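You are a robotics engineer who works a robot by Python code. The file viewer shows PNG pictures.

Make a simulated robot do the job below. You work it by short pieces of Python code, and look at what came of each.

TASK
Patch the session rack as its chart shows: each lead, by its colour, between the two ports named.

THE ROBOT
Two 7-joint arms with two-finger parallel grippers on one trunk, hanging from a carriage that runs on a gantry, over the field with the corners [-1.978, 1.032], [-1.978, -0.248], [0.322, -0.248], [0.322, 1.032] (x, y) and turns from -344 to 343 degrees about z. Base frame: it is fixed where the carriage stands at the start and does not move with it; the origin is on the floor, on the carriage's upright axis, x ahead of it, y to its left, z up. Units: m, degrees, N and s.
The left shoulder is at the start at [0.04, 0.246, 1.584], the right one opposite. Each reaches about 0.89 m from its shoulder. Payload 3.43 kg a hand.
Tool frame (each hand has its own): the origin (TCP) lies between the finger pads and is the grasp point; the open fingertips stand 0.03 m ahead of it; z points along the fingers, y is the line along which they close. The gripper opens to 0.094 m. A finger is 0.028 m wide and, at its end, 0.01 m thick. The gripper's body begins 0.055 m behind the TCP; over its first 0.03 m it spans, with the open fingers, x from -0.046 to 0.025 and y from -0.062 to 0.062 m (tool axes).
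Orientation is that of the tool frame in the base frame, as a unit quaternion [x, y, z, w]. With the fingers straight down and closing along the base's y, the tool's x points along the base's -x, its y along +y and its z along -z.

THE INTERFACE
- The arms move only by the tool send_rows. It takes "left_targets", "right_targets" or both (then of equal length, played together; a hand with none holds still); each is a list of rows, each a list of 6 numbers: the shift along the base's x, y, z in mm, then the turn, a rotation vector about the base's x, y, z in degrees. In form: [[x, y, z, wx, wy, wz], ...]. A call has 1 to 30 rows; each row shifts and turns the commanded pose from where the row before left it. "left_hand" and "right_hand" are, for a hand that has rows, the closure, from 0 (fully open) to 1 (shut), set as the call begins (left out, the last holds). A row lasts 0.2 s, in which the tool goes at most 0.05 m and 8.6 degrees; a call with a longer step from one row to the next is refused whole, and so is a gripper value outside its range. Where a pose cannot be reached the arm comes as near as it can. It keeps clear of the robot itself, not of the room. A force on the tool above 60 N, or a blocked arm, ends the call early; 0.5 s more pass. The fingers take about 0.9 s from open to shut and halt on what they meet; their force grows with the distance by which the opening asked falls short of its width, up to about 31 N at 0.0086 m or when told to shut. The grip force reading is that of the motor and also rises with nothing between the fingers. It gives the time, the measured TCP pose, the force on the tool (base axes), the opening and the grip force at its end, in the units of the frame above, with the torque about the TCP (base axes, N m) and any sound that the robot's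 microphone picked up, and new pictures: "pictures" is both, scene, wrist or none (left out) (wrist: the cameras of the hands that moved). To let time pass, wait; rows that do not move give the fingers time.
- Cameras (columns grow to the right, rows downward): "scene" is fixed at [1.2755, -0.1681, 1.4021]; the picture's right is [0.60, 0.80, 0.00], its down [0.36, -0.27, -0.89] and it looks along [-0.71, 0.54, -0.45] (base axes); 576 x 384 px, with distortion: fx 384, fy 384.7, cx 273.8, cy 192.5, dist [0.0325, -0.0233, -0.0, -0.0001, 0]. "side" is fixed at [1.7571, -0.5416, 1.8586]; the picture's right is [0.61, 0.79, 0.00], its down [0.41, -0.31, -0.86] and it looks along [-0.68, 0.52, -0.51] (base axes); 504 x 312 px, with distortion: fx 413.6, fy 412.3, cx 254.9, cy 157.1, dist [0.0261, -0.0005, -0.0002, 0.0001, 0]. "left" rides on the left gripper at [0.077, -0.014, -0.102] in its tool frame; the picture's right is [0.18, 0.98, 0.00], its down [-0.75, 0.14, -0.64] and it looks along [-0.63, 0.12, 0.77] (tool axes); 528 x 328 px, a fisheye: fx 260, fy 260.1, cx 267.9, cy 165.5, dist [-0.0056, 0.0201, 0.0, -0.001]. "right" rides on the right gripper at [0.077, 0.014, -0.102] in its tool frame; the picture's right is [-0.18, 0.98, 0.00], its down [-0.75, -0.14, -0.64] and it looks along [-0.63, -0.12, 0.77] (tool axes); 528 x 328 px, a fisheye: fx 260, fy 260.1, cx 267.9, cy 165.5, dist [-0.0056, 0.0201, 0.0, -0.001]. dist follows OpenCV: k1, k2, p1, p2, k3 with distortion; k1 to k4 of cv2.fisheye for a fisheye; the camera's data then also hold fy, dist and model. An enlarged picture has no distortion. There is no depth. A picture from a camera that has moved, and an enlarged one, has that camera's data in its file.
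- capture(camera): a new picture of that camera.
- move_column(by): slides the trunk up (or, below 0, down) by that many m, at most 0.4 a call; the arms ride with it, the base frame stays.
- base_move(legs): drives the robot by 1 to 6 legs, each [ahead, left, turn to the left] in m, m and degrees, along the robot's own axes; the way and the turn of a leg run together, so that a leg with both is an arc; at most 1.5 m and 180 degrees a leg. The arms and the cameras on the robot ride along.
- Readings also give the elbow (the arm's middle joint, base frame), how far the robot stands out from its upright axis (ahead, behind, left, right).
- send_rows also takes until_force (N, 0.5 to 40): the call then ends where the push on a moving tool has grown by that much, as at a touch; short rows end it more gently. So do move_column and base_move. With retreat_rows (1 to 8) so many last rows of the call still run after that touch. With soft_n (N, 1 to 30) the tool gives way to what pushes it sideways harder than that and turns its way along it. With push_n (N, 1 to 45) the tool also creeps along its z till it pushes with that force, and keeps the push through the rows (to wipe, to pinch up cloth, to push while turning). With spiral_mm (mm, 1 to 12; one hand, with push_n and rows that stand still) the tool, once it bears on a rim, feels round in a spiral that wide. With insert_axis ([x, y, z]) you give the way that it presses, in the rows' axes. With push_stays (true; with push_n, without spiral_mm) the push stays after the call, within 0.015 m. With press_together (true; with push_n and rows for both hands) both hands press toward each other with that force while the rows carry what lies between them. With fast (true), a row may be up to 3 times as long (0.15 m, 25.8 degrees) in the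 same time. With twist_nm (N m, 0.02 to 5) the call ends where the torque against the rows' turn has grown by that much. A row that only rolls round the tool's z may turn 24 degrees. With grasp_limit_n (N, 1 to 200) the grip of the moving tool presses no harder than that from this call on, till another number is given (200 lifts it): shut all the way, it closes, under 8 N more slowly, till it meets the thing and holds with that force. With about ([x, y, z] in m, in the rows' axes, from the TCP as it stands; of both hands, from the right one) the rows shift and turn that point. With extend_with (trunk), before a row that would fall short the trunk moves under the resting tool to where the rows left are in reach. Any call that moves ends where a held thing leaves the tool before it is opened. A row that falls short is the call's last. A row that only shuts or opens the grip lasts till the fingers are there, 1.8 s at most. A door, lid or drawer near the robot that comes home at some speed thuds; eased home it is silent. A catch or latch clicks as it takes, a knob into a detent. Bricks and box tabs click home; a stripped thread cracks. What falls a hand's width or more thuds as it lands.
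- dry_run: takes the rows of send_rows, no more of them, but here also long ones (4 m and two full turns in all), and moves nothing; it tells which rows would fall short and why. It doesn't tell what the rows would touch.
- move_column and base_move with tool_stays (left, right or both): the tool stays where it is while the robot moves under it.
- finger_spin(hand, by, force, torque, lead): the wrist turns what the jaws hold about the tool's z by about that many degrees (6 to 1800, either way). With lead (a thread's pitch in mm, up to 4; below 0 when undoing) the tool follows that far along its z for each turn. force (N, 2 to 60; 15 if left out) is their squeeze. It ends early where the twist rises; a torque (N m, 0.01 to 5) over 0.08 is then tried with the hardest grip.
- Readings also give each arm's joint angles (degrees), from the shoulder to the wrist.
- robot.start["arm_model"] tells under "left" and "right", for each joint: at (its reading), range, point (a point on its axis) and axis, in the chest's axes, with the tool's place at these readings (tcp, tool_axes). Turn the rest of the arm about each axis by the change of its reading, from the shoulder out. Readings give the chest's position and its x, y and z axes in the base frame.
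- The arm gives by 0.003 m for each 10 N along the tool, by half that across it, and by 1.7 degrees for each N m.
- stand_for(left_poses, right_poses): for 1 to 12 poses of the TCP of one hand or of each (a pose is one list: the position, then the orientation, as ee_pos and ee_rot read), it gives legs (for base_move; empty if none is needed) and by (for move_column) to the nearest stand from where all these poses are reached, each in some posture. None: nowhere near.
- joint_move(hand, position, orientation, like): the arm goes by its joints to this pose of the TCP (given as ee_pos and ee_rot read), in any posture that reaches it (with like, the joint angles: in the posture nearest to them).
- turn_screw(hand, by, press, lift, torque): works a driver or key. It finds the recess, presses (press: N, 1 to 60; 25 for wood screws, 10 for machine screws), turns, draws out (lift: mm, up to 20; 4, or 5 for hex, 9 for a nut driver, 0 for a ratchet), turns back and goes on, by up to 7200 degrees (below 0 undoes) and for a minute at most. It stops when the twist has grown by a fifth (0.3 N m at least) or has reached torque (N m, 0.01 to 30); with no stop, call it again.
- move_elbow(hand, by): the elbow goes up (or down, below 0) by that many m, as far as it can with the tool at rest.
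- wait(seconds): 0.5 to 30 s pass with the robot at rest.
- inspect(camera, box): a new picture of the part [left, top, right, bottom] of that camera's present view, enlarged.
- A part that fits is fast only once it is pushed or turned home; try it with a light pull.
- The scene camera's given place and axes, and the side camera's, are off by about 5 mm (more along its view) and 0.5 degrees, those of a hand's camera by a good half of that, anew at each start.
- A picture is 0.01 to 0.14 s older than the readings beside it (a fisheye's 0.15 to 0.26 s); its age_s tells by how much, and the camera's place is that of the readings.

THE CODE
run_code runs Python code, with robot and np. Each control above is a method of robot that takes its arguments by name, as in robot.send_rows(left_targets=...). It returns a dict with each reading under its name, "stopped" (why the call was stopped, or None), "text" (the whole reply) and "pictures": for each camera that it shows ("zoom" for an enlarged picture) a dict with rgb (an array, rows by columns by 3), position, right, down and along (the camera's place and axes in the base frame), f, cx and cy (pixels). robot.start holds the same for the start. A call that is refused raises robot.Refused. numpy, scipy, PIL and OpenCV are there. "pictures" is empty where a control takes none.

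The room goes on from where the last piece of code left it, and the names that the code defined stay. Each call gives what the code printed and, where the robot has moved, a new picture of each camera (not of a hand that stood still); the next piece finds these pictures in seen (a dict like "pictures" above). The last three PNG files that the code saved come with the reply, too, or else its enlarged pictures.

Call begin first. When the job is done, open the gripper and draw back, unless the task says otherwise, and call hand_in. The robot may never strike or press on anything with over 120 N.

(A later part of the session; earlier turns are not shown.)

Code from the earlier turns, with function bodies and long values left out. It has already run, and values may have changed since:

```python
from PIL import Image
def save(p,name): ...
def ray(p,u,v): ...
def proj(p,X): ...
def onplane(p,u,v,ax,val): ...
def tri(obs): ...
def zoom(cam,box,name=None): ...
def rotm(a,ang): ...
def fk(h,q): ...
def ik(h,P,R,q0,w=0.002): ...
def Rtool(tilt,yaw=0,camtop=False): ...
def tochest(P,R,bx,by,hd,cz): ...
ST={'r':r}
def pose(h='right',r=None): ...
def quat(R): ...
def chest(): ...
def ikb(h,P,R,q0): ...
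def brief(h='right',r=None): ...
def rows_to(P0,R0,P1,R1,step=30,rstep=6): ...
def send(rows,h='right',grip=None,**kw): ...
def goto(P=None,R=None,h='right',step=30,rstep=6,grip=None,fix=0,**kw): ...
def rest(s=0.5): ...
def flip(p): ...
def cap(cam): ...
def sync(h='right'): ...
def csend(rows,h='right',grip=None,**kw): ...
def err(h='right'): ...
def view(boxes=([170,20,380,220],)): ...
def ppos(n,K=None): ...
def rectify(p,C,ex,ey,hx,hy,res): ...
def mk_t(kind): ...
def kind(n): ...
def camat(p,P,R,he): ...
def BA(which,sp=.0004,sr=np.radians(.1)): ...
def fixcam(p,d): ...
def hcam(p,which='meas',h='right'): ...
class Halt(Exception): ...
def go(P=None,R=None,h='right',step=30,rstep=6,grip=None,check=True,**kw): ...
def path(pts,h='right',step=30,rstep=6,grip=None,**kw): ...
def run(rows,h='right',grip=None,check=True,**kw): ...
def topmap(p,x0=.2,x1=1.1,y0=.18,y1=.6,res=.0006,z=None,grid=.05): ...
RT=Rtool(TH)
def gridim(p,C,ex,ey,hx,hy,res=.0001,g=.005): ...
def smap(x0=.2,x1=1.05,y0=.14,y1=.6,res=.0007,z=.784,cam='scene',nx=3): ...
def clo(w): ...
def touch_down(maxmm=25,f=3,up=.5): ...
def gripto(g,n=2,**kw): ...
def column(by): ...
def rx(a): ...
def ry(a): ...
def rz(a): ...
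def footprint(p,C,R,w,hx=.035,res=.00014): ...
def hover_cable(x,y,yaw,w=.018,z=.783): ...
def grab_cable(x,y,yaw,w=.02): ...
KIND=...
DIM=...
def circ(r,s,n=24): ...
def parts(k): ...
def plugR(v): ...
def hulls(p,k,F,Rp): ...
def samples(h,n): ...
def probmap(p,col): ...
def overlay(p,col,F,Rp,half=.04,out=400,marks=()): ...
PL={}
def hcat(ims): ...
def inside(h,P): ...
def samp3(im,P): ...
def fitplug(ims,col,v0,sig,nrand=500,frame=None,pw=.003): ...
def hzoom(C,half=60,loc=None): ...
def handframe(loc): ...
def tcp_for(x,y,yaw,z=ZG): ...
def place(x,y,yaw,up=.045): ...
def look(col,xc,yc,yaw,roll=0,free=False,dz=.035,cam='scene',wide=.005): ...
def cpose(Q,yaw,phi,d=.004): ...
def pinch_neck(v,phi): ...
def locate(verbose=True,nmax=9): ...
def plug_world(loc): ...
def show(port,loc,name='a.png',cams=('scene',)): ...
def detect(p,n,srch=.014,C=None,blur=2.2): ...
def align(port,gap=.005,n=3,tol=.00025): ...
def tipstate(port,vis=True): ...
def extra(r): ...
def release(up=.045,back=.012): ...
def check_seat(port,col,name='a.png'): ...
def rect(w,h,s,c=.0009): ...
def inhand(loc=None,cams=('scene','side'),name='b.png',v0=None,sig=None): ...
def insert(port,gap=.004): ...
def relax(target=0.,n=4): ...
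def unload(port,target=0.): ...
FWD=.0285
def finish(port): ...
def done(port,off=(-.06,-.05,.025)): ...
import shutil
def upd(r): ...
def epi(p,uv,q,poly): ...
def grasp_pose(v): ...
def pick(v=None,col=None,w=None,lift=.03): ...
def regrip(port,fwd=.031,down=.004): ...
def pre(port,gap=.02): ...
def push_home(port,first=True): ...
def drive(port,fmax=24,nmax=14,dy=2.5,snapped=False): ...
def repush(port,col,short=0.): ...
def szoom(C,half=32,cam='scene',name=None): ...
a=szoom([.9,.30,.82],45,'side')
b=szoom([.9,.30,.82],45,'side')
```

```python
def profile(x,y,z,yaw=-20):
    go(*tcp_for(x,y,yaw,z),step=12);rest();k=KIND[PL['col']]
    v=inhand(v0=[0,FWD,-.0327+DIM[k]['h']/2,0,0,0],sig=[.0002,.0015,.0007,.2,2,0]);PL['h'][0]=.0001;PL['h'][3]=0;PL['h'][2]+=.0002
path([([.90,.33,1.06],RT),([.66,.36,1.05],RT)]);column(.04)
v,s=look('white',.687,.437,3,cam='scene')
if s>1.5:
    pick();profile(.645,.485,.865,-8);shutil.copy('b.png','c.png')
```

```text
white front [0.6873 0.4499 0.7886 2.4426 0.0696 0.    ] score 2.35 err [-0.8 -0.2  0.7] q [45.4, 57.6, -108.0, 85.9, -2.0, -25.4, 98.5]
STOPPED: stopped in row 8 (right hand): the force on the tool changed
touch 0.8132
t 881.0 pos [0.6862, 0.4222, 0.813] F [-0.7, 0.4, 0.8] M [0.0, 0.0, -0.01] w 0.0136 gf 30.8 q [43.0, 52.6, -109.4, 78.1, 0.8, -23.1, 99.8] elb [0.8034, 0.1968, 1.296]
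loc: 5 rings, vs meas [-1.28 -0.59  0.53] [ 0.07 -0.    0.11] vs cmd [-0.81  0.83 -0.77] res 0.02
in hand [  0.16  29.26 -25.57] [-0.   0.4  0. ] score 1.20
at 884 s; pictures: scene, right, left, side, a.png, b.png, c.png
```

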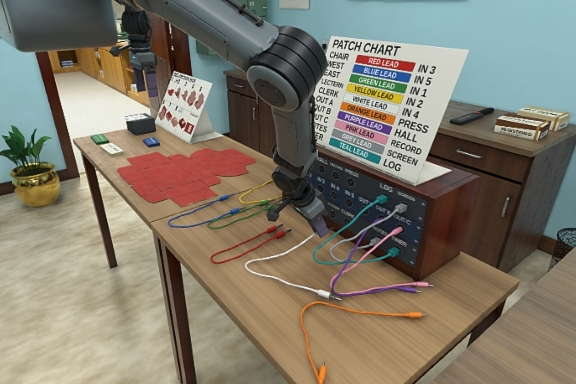

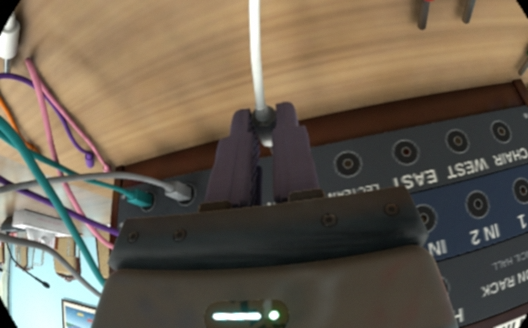

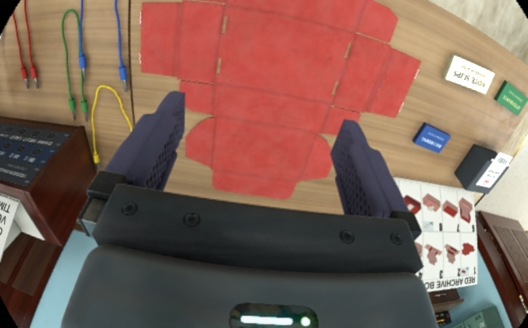

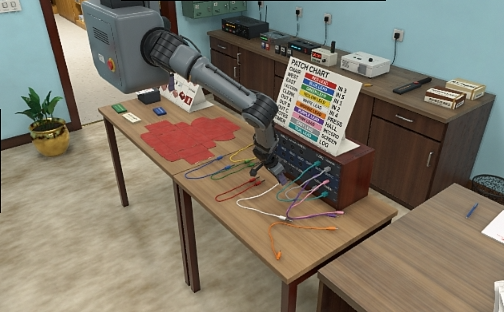

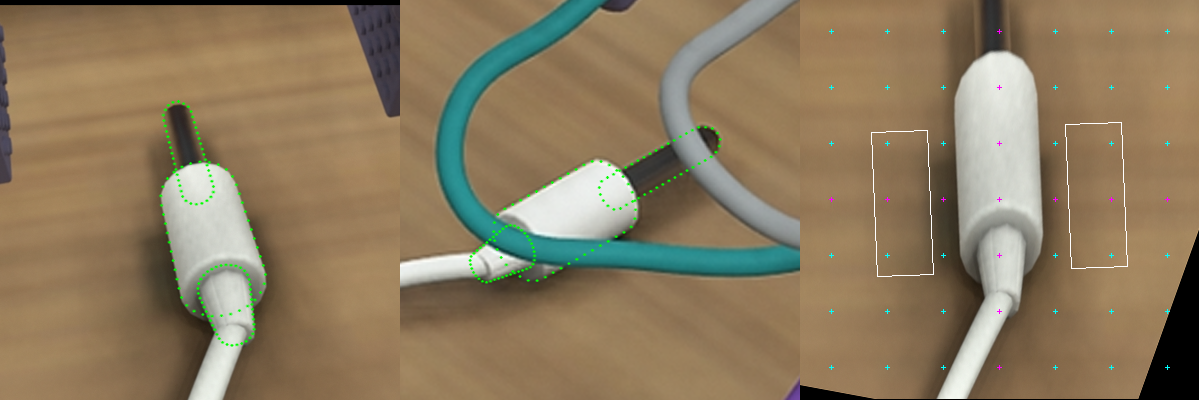

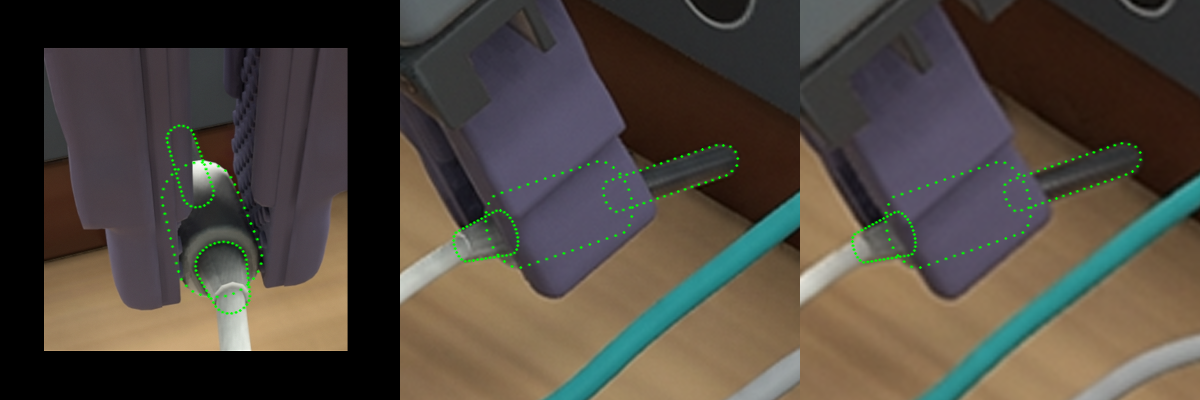

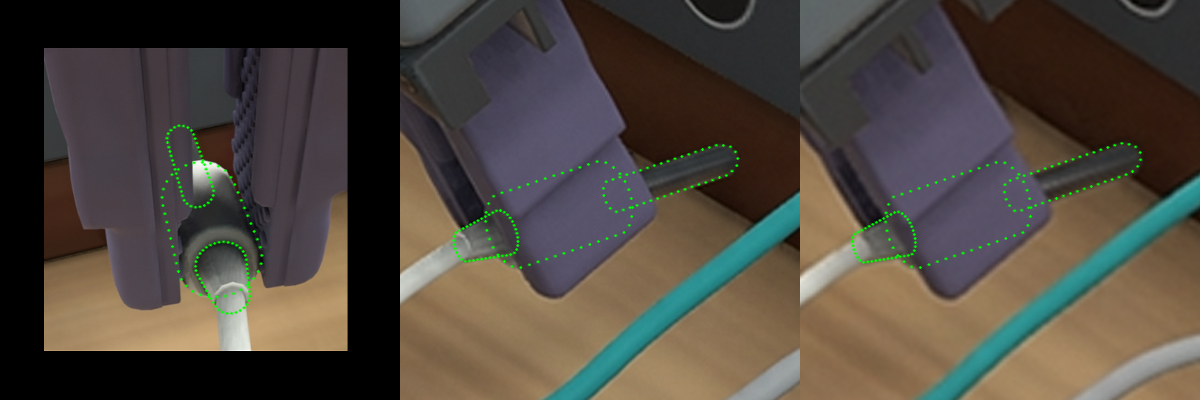

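```python
go(*pre('CLERK',.02),step=12);insert('CLERK');done('CLERK',(-.07,-.05,.04))
```

```text
loc: 5 rings, vs meas [-0.36  0.03 -1.23] [-0.01 -0.14 -0.04] vs cmd [-0.73  0.58 -0.86] res 0.02
tip-port [-0.82 -5.3  -0.59] rot [ 0.26  0.28 -0.03]
loc: 4 rings, vs meas [-0.5   0.9   0.38] [ 0.02 -0.1   0.01] vs cmd [-0.3   0.95 -1.64] res 0.02
tip-port [ 0.36 -3.62 -0.74] rot [0.3  0.31 0.03]
loc: 5 rings, vs meas [-0.87 -0.52 -0.53] [ 0.02 -0.12 -0.  ] vs cmd [-1.01  1.71 -0.99] res 0.03
tip-port [-0.69 -3.24  0.64] rot [0.29 0.29 0.01]
tip-port [0.1  3.57 0.67] F [0.05, -1.33, -1.96] M [-0.16, 0.0, 0.01] w 0.0136
tip-port [ 0.09 10.41  0.36] F [1.33, -1.73, -3.1] M [-0.23, -0.07, -0.08] w 0.0136
tip-port [-0.01 17.6   0.02] F [0.44, -3.46, -0.29] M [-0.07, 0.0, -0.03] w 0.0136
STOPPED: stopped in row 5 (right hand): the force on the tool changed
tip-port [-0.02 19.65  0.1 ] F [0.18, -3.41, -0.1] M [-0.08, -0.01, -0.02] w 0.0136
STOPPED: stopped in row 4 (right hand): the force on the tool changed
tip-port [-0.03 19.8   0.02] F [0.41, -3.51, 0.05] M [-0.1, -0.03, 0.01] w 0.0136
STOPPED: stopped in row 4 (right hand): the force on the tool changed
tip-port [-0.04 19.9  -0.03] F [-0.23, -3.61, 0.19] M [-0.09, 0.0, -0.02] w 0.0136
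STOPPED: stopped in row 3 (right hand): the force on the tool changed
tip-port [-0.01 19.74  0.02] F [0.29, -3.91, 0.39] M [-0.07, 0.0, -0.02] w 0.0136
STOPPED: stopped in row 4 (right hand): the force on the tool changed
tip-port [-0.03 19.86  0.01] F [0.1, -3.72, 0.15] M [-0.14, -0.02, 0.01] w 0.0136
STOPPED: stopped in row 3 (right hand): the force on the tool changed
tip-port [-0.03 19.88 -0.01] F [0.27, -4.46, -0.1] M [-0.12, -0.02, 0.0] w 0.0136
unloaded [-0.73, -0.86, -1.23]
tip-port [ 0.05 19.63 -0.06] F [-1.12, -1.24, -1.43] M [-0.1, 0.01, 0.06] w 0.0136
regripped: h [ -0.1  29.9 -22.5] [0.16, 0.16, 0.24] 0.0137
tip-port [ 0.16 19.63 -0.02] F [-0.17, -0.05, 0.07] M [0.0, 0.01, 0.03] w 0.0137
tip-port [ 0.12 19.69 -0.02] F [-0.05, -3.28, -0.01] M [-0.05, -0.01, 0.04] w 0.0137
tip-port [ 0.03 19.95 -0.23] F [0.44, -7.82, 1.97] M [-0.08, -0.01, -0.01] w 0.0137
tip-port [-0.04 20.19 -0.37] F [-0.53, -9.61, 1.77] M [-0.1, 0.02, 0.03] w 0.0137
tip-port [-0.05 20.46 -0.27] F [-0.23, -12.49, 1.18] M [-0.14, -0.01, -0.01] w 0.0137
tip-port [ 0.13 22.77  0.  ] F [-0.72, -12.34, -0.96] M [-0.22, -0.01, -0.04] w 0.0137
tip-port [-0.18 24.11 -0.39] F [-0.79, -12.68, -2.18] M [-0.27, 0.0, -0.01] w 0.0137
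tip-port [-0.05 24.97 -0.29] F [-0.69, -13.08, -3.75] M [-0.31, 0.0, -0.06] w 0.0137
tip-port [-0.23 27.06 -0.55] F [-0.48, -14.58, -2.86] M [-0.34, 0.04, 0.0] w 0.0137
tip-port [-0.13 27.52 -0.46] F [-1.06, -16.28, -3.84] M [-0.33, 0.03, 0.03] w 0.0137
HEARD snap
tip-port [-0.29 30.21 -0.7 ] F [-2.37, -16.9, -3.68] M [-0.31, 0.07, 0.03] w 0.0137
tip-port [-0.28 30.31 -0.74] F [-1.82, -18.01, -6.29] M [-0.38, 0.07, 0.05] w 0.0137
snap True depth 30.3 of 30
unloaded [-0.52, 4.0, -0.36]
tip-port [-0.03 30.21 -0.03] F [-0.59, 4.0, 0.3] M [0.09, 0.02, -0.02] w 0.0137
unloaded [-0.18, 0.35, 0.87]
CLERK white front face - port [ 0.   -0.13  0.2 ] [0.3 0.7 0. ] score 3.35
at 942 s; pictures: scene, right, side, a.png
```

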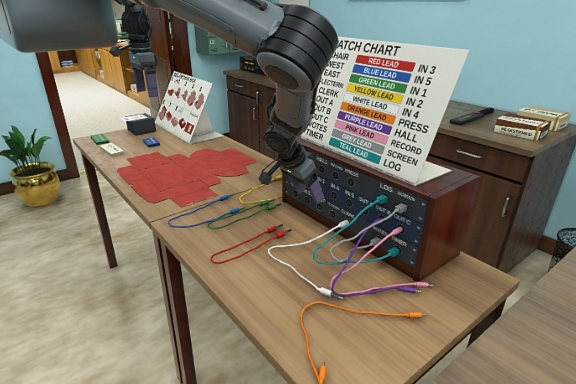

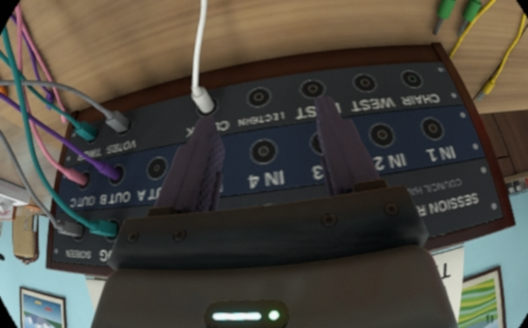

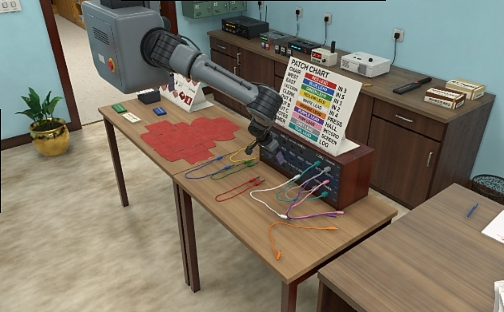

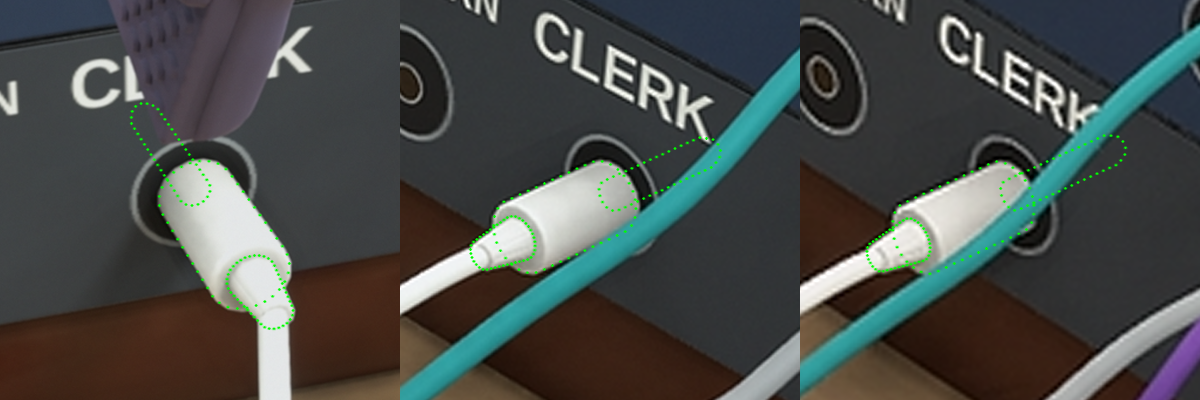

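```python
def push_home(port,first=True):
    k=KIND[PL['col']];pin=DIM[k]['pin']*1000;goal=dict(big=18.3,small=7.7,usb=7)[k]
    if first: r=csend([[0,1,.05,0,0,0]]*9,until_force=4.5)
    loc,t=tipstate(port)
    for i in range(3):
        if t[1]>3 or ST['r']['right_mean force'][1]<-5.5:break
        r=csend([[0,1,.25,0,0,0]]*3,until_force=4);loc,t=tipstate(port)
    if t[1]<3: show(port,loc);raise Halt('on the rim')
    for i in range(5):
        if t[1]>goal or ST['r']['right_mean force'][1]<-6.5:break
        d=min(goal+2.5-t[1],8);dz=np.clip(-t[2]*.9,-2,2);dx=np.clip(-(t[0]-.2)*.6,-1,1);n=int(np.ceil(d/1.5))
        csend([[float(dx/n),float(d/n),float(dz/n),0,0,0]]*n,until_force=5);loc,t=tipstate(port)
    if k!='usb' or PL['h'][1]<.0283: regrip(port,.0305,.004 if k!='usb' else .002)
    finish(port)
_ts=tipstate;LOG=[]
def tipstate(port,vis=True):
    rest();loc=locate(False,5) if vis else pose();F,Rp=plug_world(loc);tip=F+Rp[:,1]*DIM[KIND[PL['col']]]['pin'];r=ST['r'];t=(tip-ppos(port))*1000
    print('(%.1f,%.1f,%.1f|%.0f,%.0f,%.0f)'%(*t,*r['right_mean force']),end=' ');LOG.append((port,t,r['right_mean force'],r['right_moment']));return loc,t
import functools
drive=functools.partial(drive,nmax=20)
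go([.50,.40,.97],Rtool(75,40));go([.30,.42,.93],Rtool(90,85));upd(robot.move_column(by=-.05,tool_stays='right'));sync();hover_cable(.277,.452,92,w=.024)
```

```text
t 949.4 pos [0.2759, 0.4528, 0.8582] F [-0.9, 0.0, 0.3] M [0.02, 0.01, 0.01] w 0.0495 gf 0.0 q [64.8, -4.7, -111.0, 54.8, -60.6, -10.3, 59.8] elb [0.4997, 0.3429, 1.268]
at 949 s; pictures: scene, right, left, side, a.png
```

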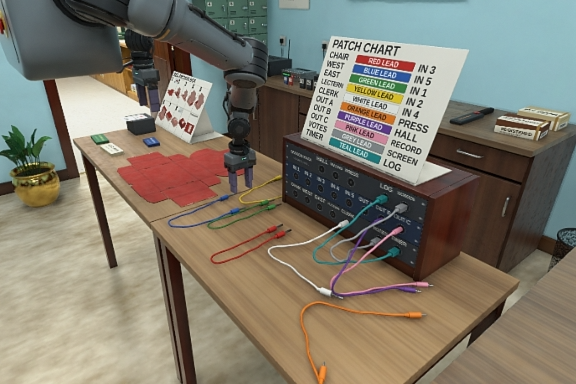

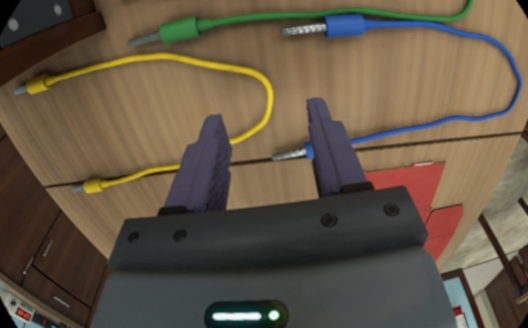

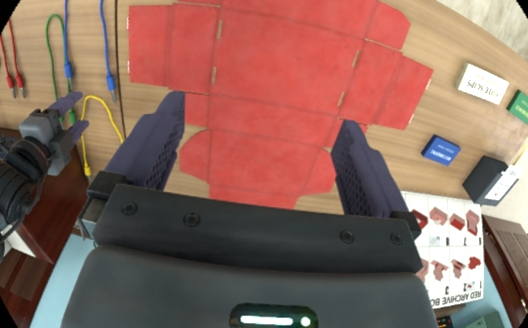

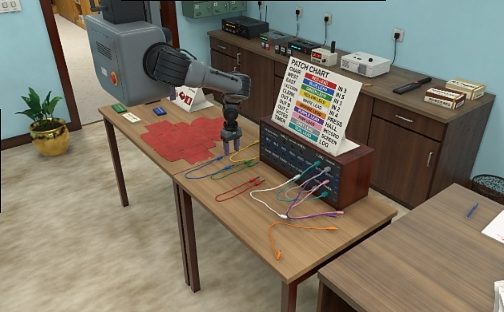

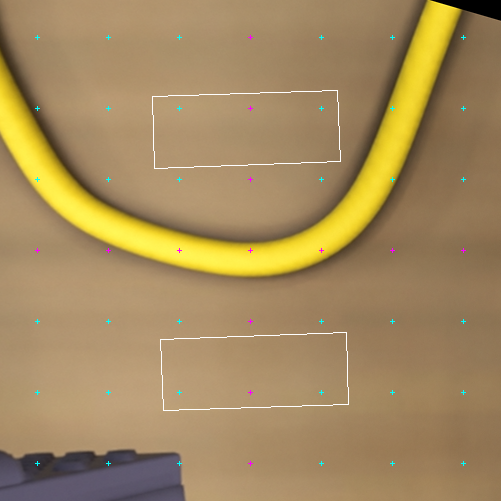

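```python
R=grab_cable(.273,.452,84,w=.022);RV=Rtool(90,75)
path([([.27,.465,.85],rx(3)@RV),([.265,.525,.94],rx(12)@RV),([.265,.59,1.04],rx(20)@RV),([.265,.59,1.125],rx(20)@RV),([.28,.42,1.13],RV)],step=12)
upd(robot.move_column(by=.11,tool_stays='right'));sync()
go([.625,.42,1.135],Rtool(90,88),step=15);rest(2);brief()
a=szoom([.62,.42,.88],55);b=szoom([.62,.42,.88],40,'side');Image.fromarray(hcat([a['rgb'],b['rgb'],smap(.4,.85,.15,.58,nx=1,cam='side',res=.001)])).save('a.png')
```

```text
STOPPED: stopped in row 7 (right hand): the force on the tool changed
touch 0.8095
t 955.9 pos [0.2731, 0.4519, 0.8111] F [-0.2, 0.1, 0.0] M [0.0, -0.04, 0.01] w 0.0041 gf 16.9 q [58.1, -10.2, -111.7, 39.7, -56.5, -9.1, 59.6] elb [0.4659, 0.3172, 1.239]
t 976.0 pos [0.6244, 0.4194, 1.1348] F [-0.5, -0.1, -0.5] M [0.01, 0.01, 0.0] w 0.0041 gf 16.4 q [97.3, 55.6, -124.0, 111.1, -62.1, -6.2, 55.4] elb [0.8195, 0.2623, 1.5402]
at 977 s; pictures: scene, right, left, side, a.png
```

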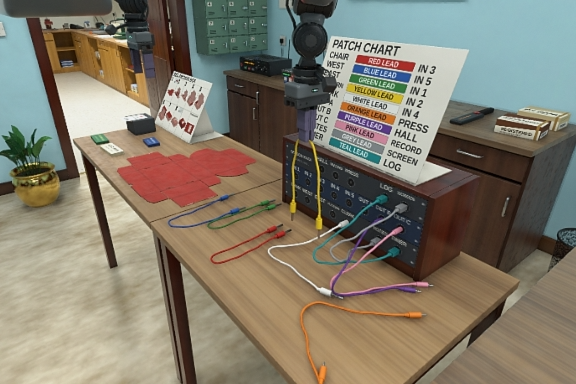

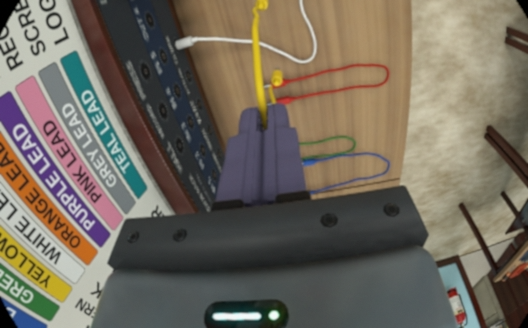

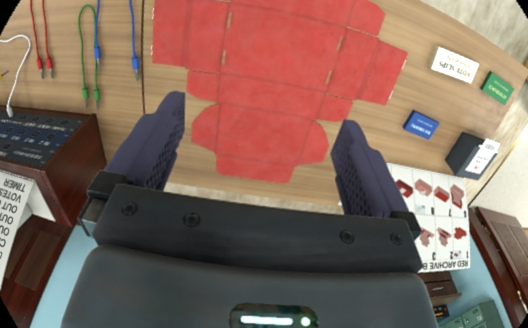

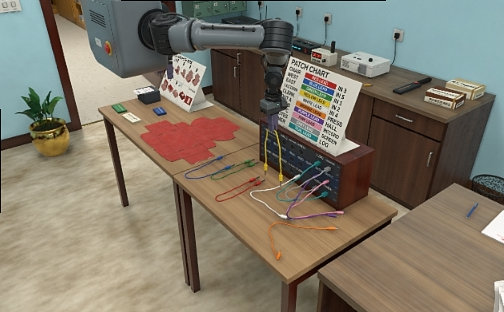

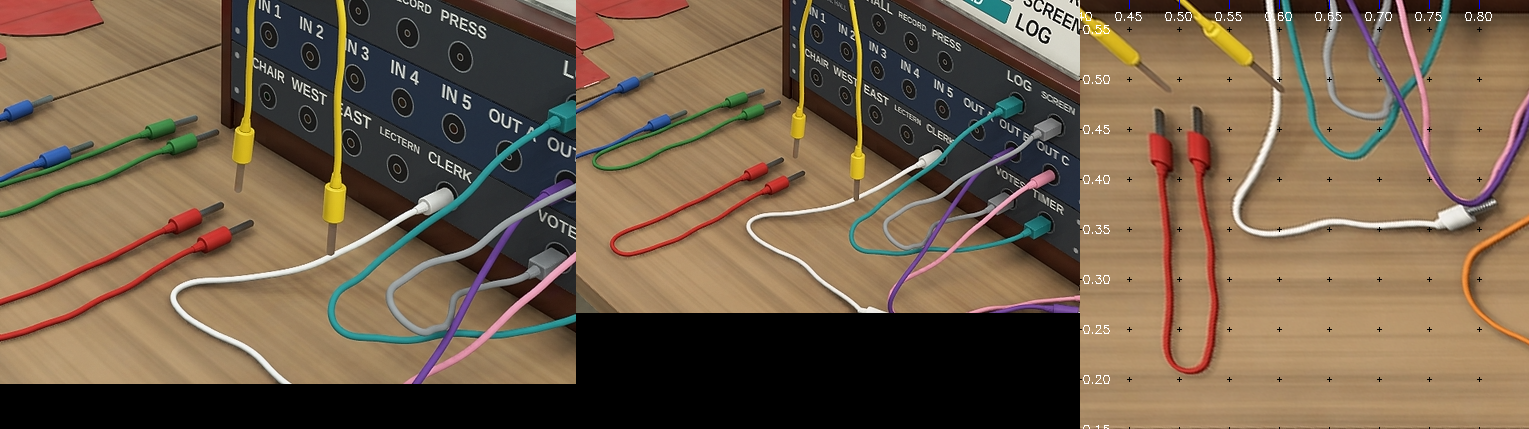

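```python
RV=Rtool(90,88);go([.632,.475,1.12],RV,step=8);rest(1);column(-.035)
path([([.632,.415,1.03],RV),([.632,.335,.93],RV)],step=10);column(-.05);path([([.632,.262,.845],RV),([.632,.24,.817],RV)],step=10);brief()
gripto(clo(.016),4);go([.632,.24,.87]);go([.60,.28,.96],Rtool(85,40));go([.58,.38,1.0],Rtool(80,0),grip=clo(.06));rest();p=hcam(cap('right'))
Image.fromarray(hcat([smap(.4,.9,.15,.58,nx=1,cam='side'),topmap(p,.4,.85,.15,.58,.0007,.786)])).save('a.png')
```

```text
t 992.8 pos [0.6312, 0.2401, 0.8187] F [-0.3, 0.5, 0.9] M [0.02, 0.01, 0.03] w 0.0041 gf 16.4 q [55.5, 56.1, -124.2, 103.2, -29.0, -30.0, 38.3] elb [0.8238, 0.2096, 1.3065]
at 1000 s; pictures: scene, right, left, side, a.png
```

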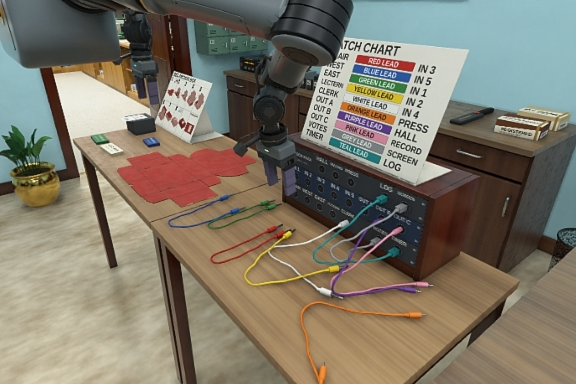

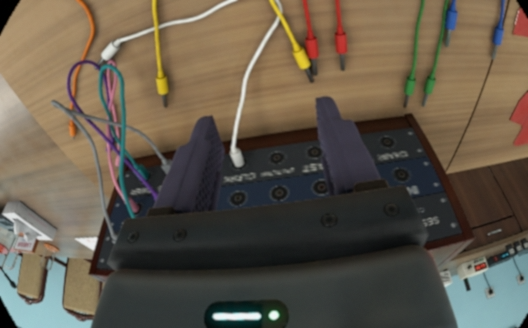

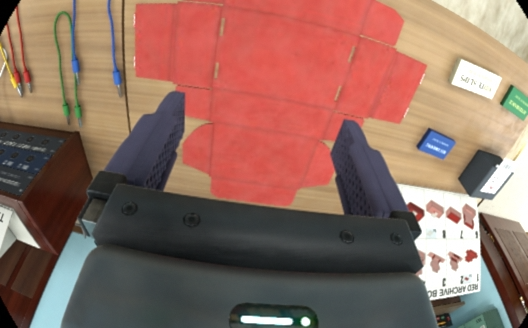

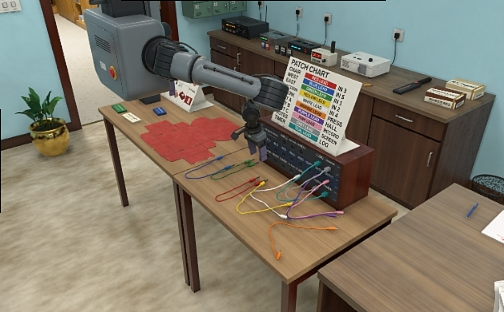

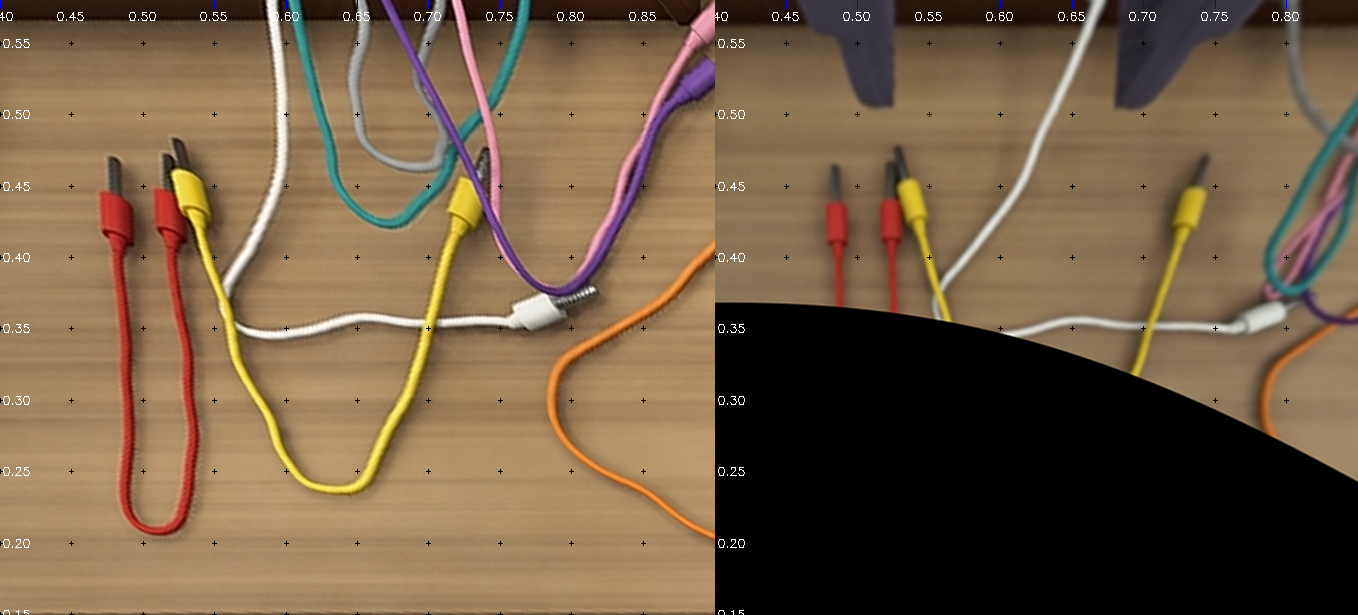

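```python
v,s=look('red',.486,.425,2)
if s>1.5:
    pick();profile(.44,.485,.865,0)
    go(*pre('CHAIR',.02),step=12);insert('CHAIR');done('CHAIR',(.07,-.05,.05))
    Image.fromarray(smap(.2,.85,.15,.58,nx=2,cam='side')).save('c.png')
```

```text
red front [0.486  0.4361 0.7876 2.2129 0.0743 0.    ] score 2.10 err [-1.3 -0.4  0.3] q [55.6, 38.1, -117.1, 96.7, -14.1, -49.9, 121.1]
STOPPED: stopped in row 7 (right hand): the force on the tool changed
touch 0.8132
t 1009.1 pos [0.4863, 0.4064, 0.8133] F [0.6, 0.2, 0.1] M [-0.01, -0.01, -0.02] w 0.0134 gf 30.9 q [53.1, 34.7, -119.5, 90.0, -9.2, -47.3, 119.6] elb [0.7245, 0.2726, 1.2511]
loc: 3 rings, vs meas [ 0.69  0.14 -0.68] [ 0.01  0.08 -0.02] vs cmd [ 0.29 -0.76 -0.18] res 0.04
in hand [  0.09  30.01 -25.85] [-0.1  0.1  0. ] score 1.38
loc: 3 rings, vs meas [-0.02  1.48 -0.13] [-0.05  0.08  0.01] vs cmd [ 0.01 -0.18  0.11] res 0.04
tip-port [-0.02 -6.06  0.39] rot [ 0.27  0.18 -0.05]
loc: 5 rings, vs meas [-0.63 -0.39  0.11] [ 0.09 -0.05 -0.13] vs cmd [-0.03  0.08 -0.06] res 0.03
tip-port [ 0.03 -3.72 -0.13] rot [ 0.31  0.11 -0.09]
(-0.3,5.5,-0.2|0,0,-0) (-0.2,11.8,-0.4|-1,-3,0) (-0.2,18.2,-0.2|-0,-3,-1) (-0.1,19.3,-0.5|-1,-6,1) unloaded [-1.44, -1.16, -0.13]
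(-0.1,19.3,-0.5|-1,-2,-1) regripped: h [  0.5  30.2 -21.3] [0.11, -0.33, 0.07] 0.0134
(0.2,19.3,-0.1|0,-0,0) (0.0,19.0,-0.1|-0,-3,-0) (0.2,19.7,-0.4|1,-7,1) (0.2,20.2,-0.4|1,-8,0) (0.1,20.7,-0.3|1,-11,-0) (0.2,21.3,-0.3|1,-13,-2) (0.3,24.7,-0.3|0,-11,-4) (0.2,26.6,-0.3|0,-12,-4) (0.1,27.2,-0.3|-1,-12,-6) HEARD snap
(0.2,30.3,-0.3|0,-12,-5) (0.2,31.4,-0.5|0,-15,-4) (0.1,31.3,-0.6|-0,-17,-5) snap True depth 31.3 of 30
unloaded [-0.47, 4.5, 0.07]
(0.2,31.4,0.2|-0,4,0) unloaded [1.54, 0.77, 0.23]
CHAIR red front face - port [-0.05  0.32  0.5 ] [-1.1  2.3  0. ] score 2.46
at 1064 s; pictures: scene, right, side, b.png, a.png, c.png
```

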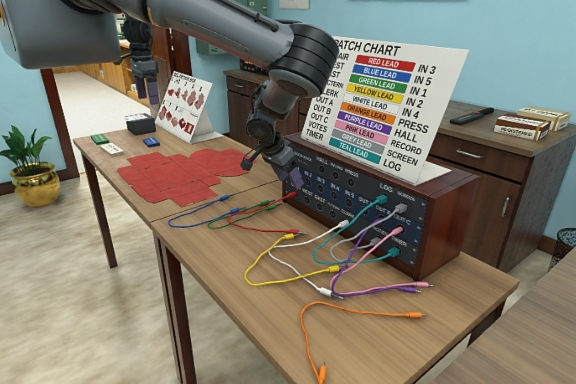

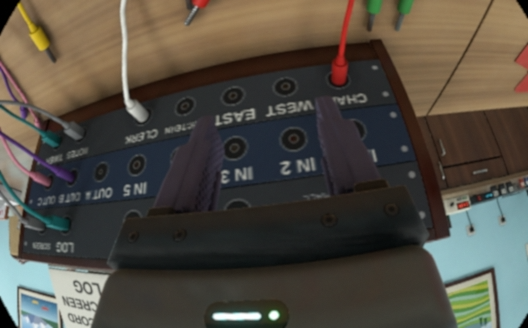

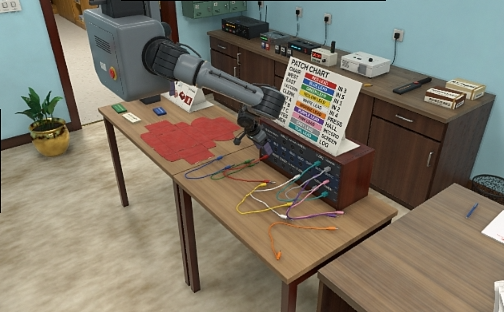

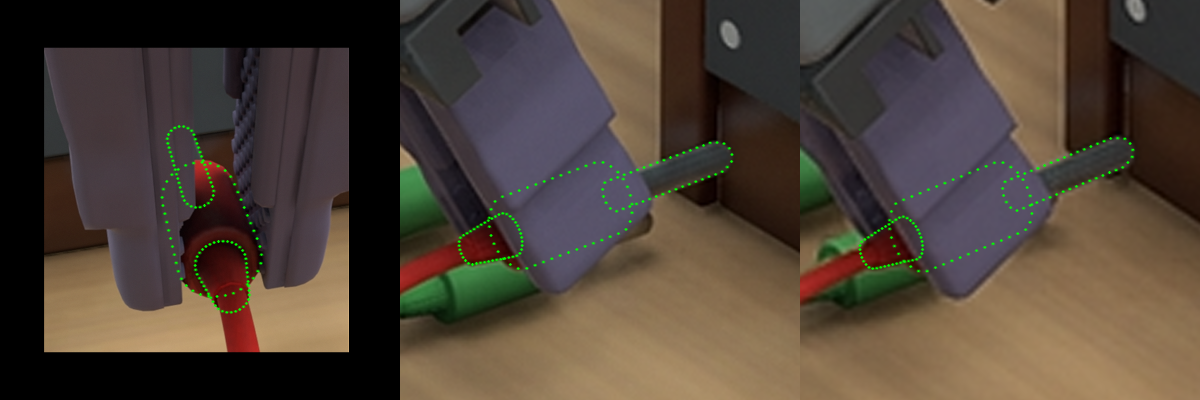

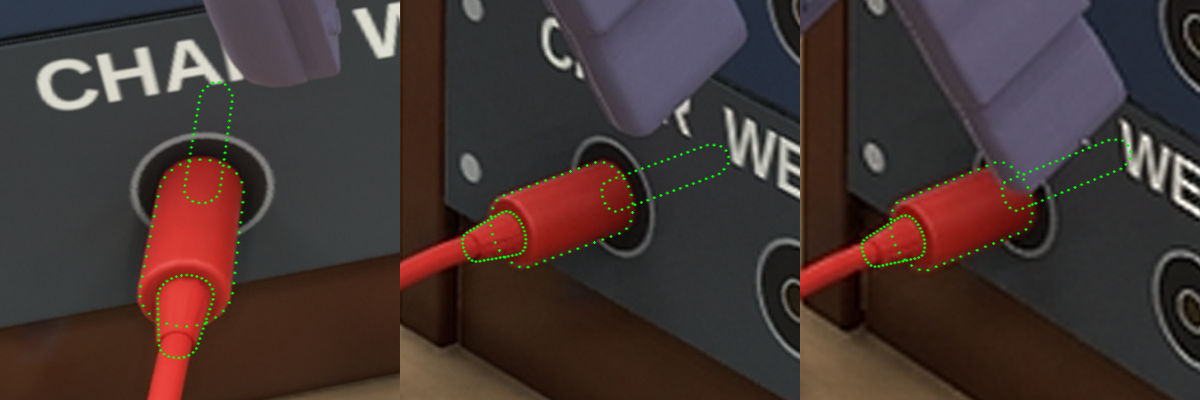

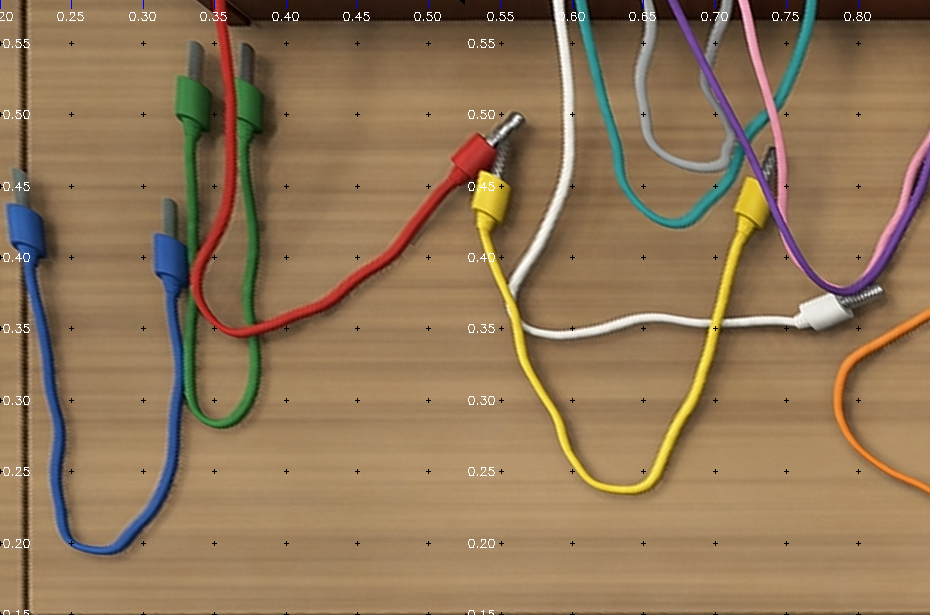

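```python
def hover_cable(x,y,yaw,w=.018,z=.783,zh=.86):
    R=Rtool(90,yaw);go([x,y,zh],R,grip=clo(.05));rest();p=hzoom([x,y,z],55);ST['hp']=p
    Image.fromarray(hcat([footprint(p,[x,y,z],R,w,.045,.00018),szoom([x,y,z],32)['rgb']])).save('a.png');brief()
go([.50,.42,.97],Rtool(80,50));go([.50,.42,.95],Rtool(90,130));hover_cable(.503,.436,135,z=.785,zh=.875)
```

```text
t 1070.7 pos [0.502, 0.4344, 0.8757] F [0.4, -0.2, -0.5] M [-0.02, -0.01, -0.01] w 0.0504 gf 0.1 q [73.0, 28.2, -122.7, 84.6, -48.1, -11.2, 12.0] elb [0.6912, 0.3378, 1.3345]
at 1071 s; pictures: scene, right, side, a.png
```

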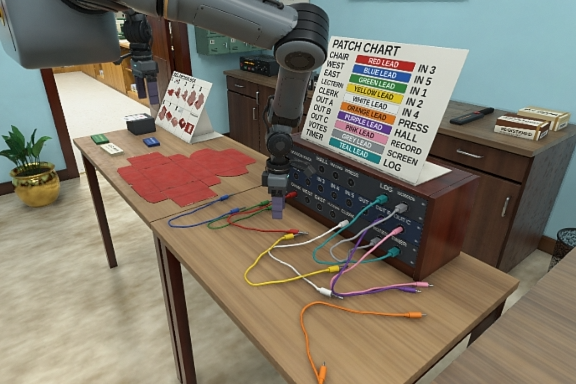

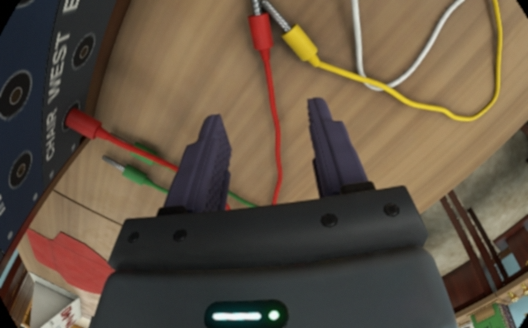

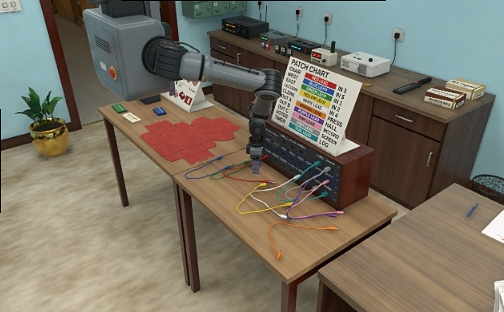

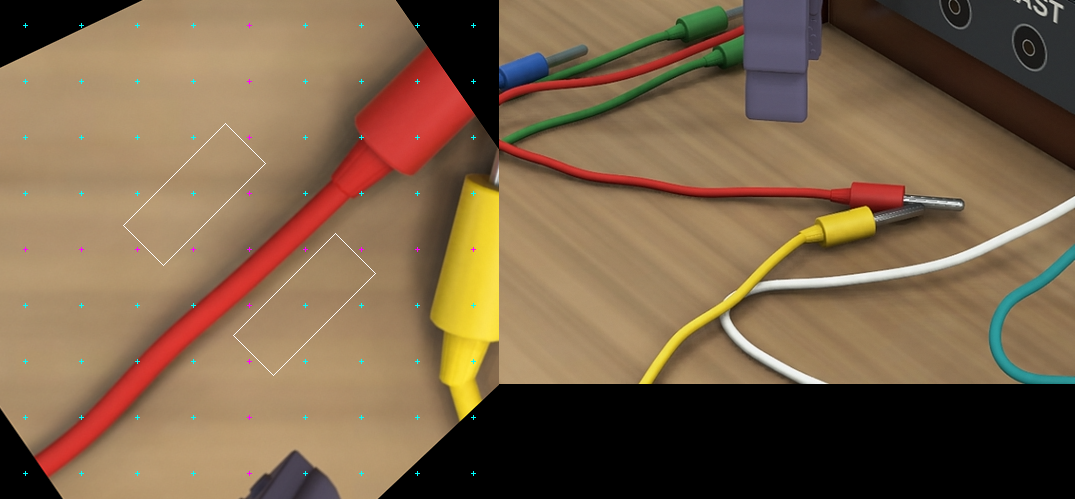

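```python
R=grab_cable(.506,.435,132,w=.02)
path([([.495,.43,.85],R),([.49,.37,.87],Rtool(90,120)),([.55,.27,.87],Rtool(90,100)),([.635,.212,.86],Rtool(90,90))],step=10);rest()
a=szoom([.6,.25,.80],45,'side');path([([.63,.208,.83],Rtool(90,90)),([.622,.208,.814],Rtool(90,90))],step=6);brief()
gripto(clo(.016),4);go([.622,.208,.88]);go([.58,.3,.97],Rtool(80,30),grip=clo(.06));go([.56,.38,1.0],Rtool(75,0));rest()
Image.fromarray(hcat([a['rgb'],smap(.2,.85,.13,.58,nx=2,cam='side')])).save('a.png')
```

```text
STOPPED: stopped in row 8 (right hand): the force on the tool changed
touch 0.8102
t 1077.3 pos [0.5066, 0.4339, 0.8102] F [0.0, 0.0, 0.7] M [0.0, 0.02, 0.01] w 0.0041 gf 16.8 q [65.2, 23.3, -124.1, 71.7, -41.8, -9.3, 10.0] elb [0.667, 0.3305, 1.2887]
t 1088.0 pos [0.6204, 0.2075, 0.8149] F [-1.3, 1.5, 0.2] M [0.04, 0.05, -0.02] w 0.0041 gf 16.9 q [49.4, 57.4, -121.3, 105.5, -26.0, -34.7, 33.4] elb [0.8277, 0.193, 1.2962]
at 1095 s; pictures: scene, right, side, a.png
```

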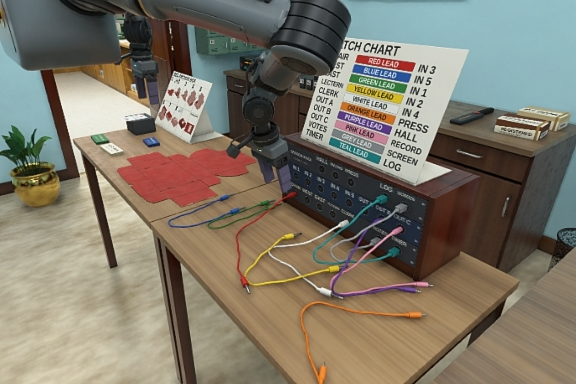

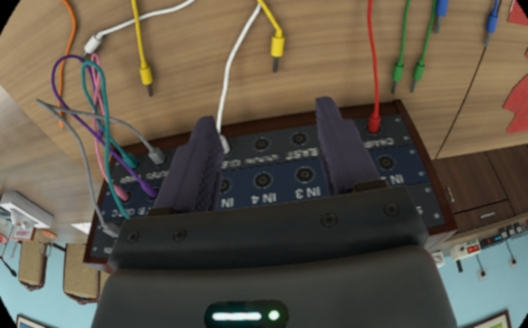

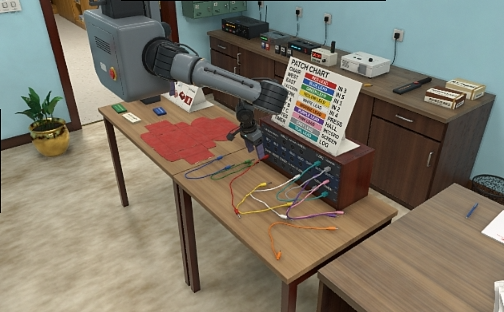

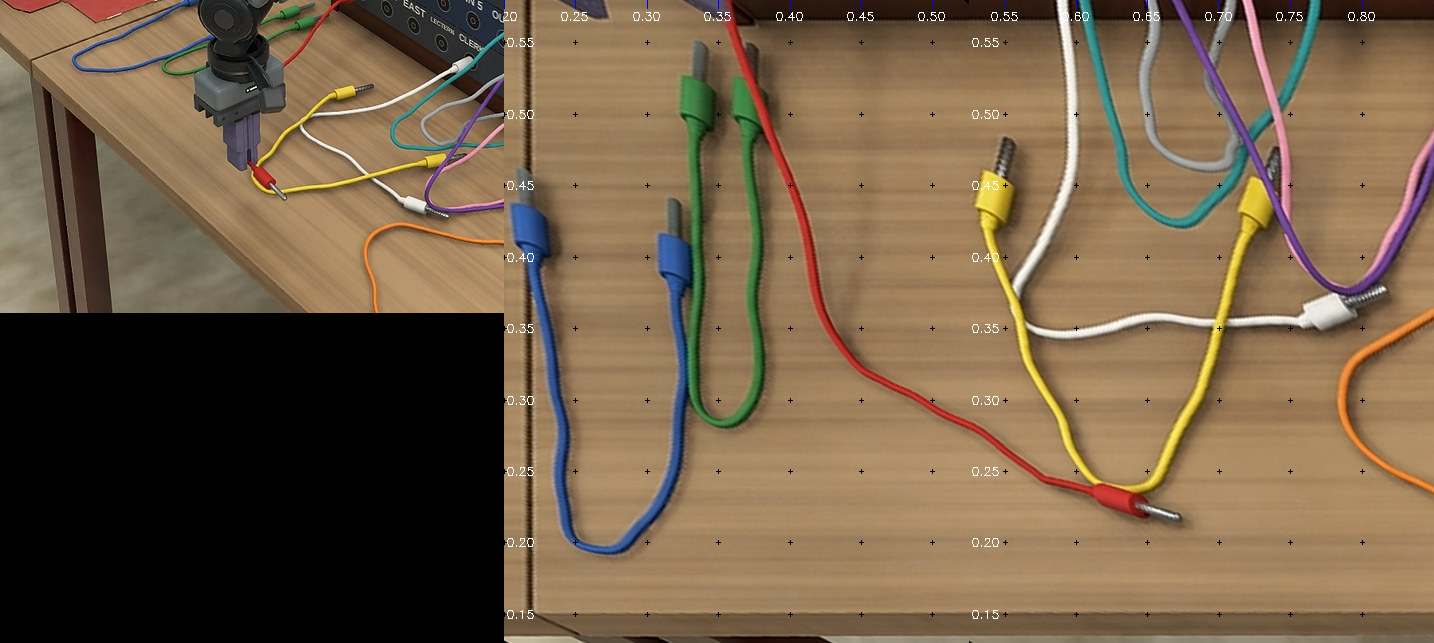

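```python
v,s=look('yellow',.548,.442,-10)
if s>1.5:
    pick();profile(.58,.485,.865,-5)
    go(*pre('LECTERN',.02),step=12);insert('LECTERN');done('LECTERN',(-.07,-.05,.05))
    Image.fromarray(smap(.2,.85,.15,.58,nx=2,cam='side')).save('c.png')
```

```text
yellow front [  0.5508   0.4499   0.7876 -14.344    0.2964   0.    ] score 2.29 err [-0.3 -0.1  1. ] q [53.9, 43.1, -111.9, 95.2, -19.1, -50.6, 129.3]
STOPPED: stopped in row 7 (right hand): the force on the tool changed
touch 0.814
t 1104.1 pos [0.5433, 0.4217, 0.8127] F [-0.1, -0.2, -0.5] M [0.01, 0.02, 0.01] w 0.0133 gf 30.6 q [50.2, 39.0, -112.6, 88.1, -15.2, -50.1, 131.3] elb [0.7458, 0.2569, 1.2519]
loc: 3 rings, vs meas [-0.62 -0.45 -0.43] [-0.02 -0.08  0.08] vs cmd [ 1.07  0.14 -0.83] res 0.01
in hand [  0.08  29.23 -25.38] [-0.1  0.1  0. ] score 1.47
loc: 2 rings, vs meas [0.34 0.77 0.33] [ 0.02 -0.02 -0.04] vs cmd [-0.34 -0.39 -1.79] res 0.02
tip-port [-0.12 -6.37 -1.74] rot [ 0.05 -0.25 -0.1 ]
loc: 2 rings, vs meas [ 0.95  0.02 -0.76] [-0.02 -0.04 -0.03] vs cmd [-0.04 -0.31 -1.52] res 0.00
tip-port [ 0.29 -3.94  0.23] rot [ 0.01 -0.27 -0.09]
(0.2,3.9,0.4|-1,-2,-2) (-0.1,11.2,0.2|-0,-2,-2) (-0.2,18.0,0.2|-0,-4,-1) STOPPED: stopped in row 2 (right hand): the force on the tool changed
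(-0.1,19.1,0.2|-0,-3,-2) unloaded [-1.34, -0.79, 1.47]
(-0.0,18.8,0.3|-2,0,2) regripped: h [ -0.   30.9 -21. ] [-1.02, -0.15, -0.01] 0.0136
(0.2,18.8,-0.2|-1,-0,1) (0.2,18.6,-0.1|-1,-3,-0) (0.1,18.7,-0.2|-1,-7,3) (0.1,19.7,-0.4|-2,-9,3) (0.0,20.1,-0.3|-1,-12,3) (0.2,21.7,-0.2|-2,-11,-0) (0.1,23.8,-0.2|-1,-12,-1) (-0.0,25.7,-0.6|-1,-13,-2) (-0.0,26.6,-0.6|-0,-14,-3) (0.0,26.9,-0.5|-1,-15,-5) HEARD snap
(-0.1,28.7,-0.6|-1,-17,-4) (-0.2,29.7,-0.9|-1,-19,-4) (-0.1,29.9,-1.0|-2,-21,-5) snap True depth 29.9 of 30
unloaded [-0.03, 2.8, 0.26]
(-0.0,30.1,-0.3|0,3,0) unloaded [-0.72, -0.46, -1.85]
LECTERN yellow front face - port [0.11 0.29 0.46] [-0.7  1.   0. ] score 2.90
at 1154 s; pictures: scene, right, side, b.png, a.png, c.png
```

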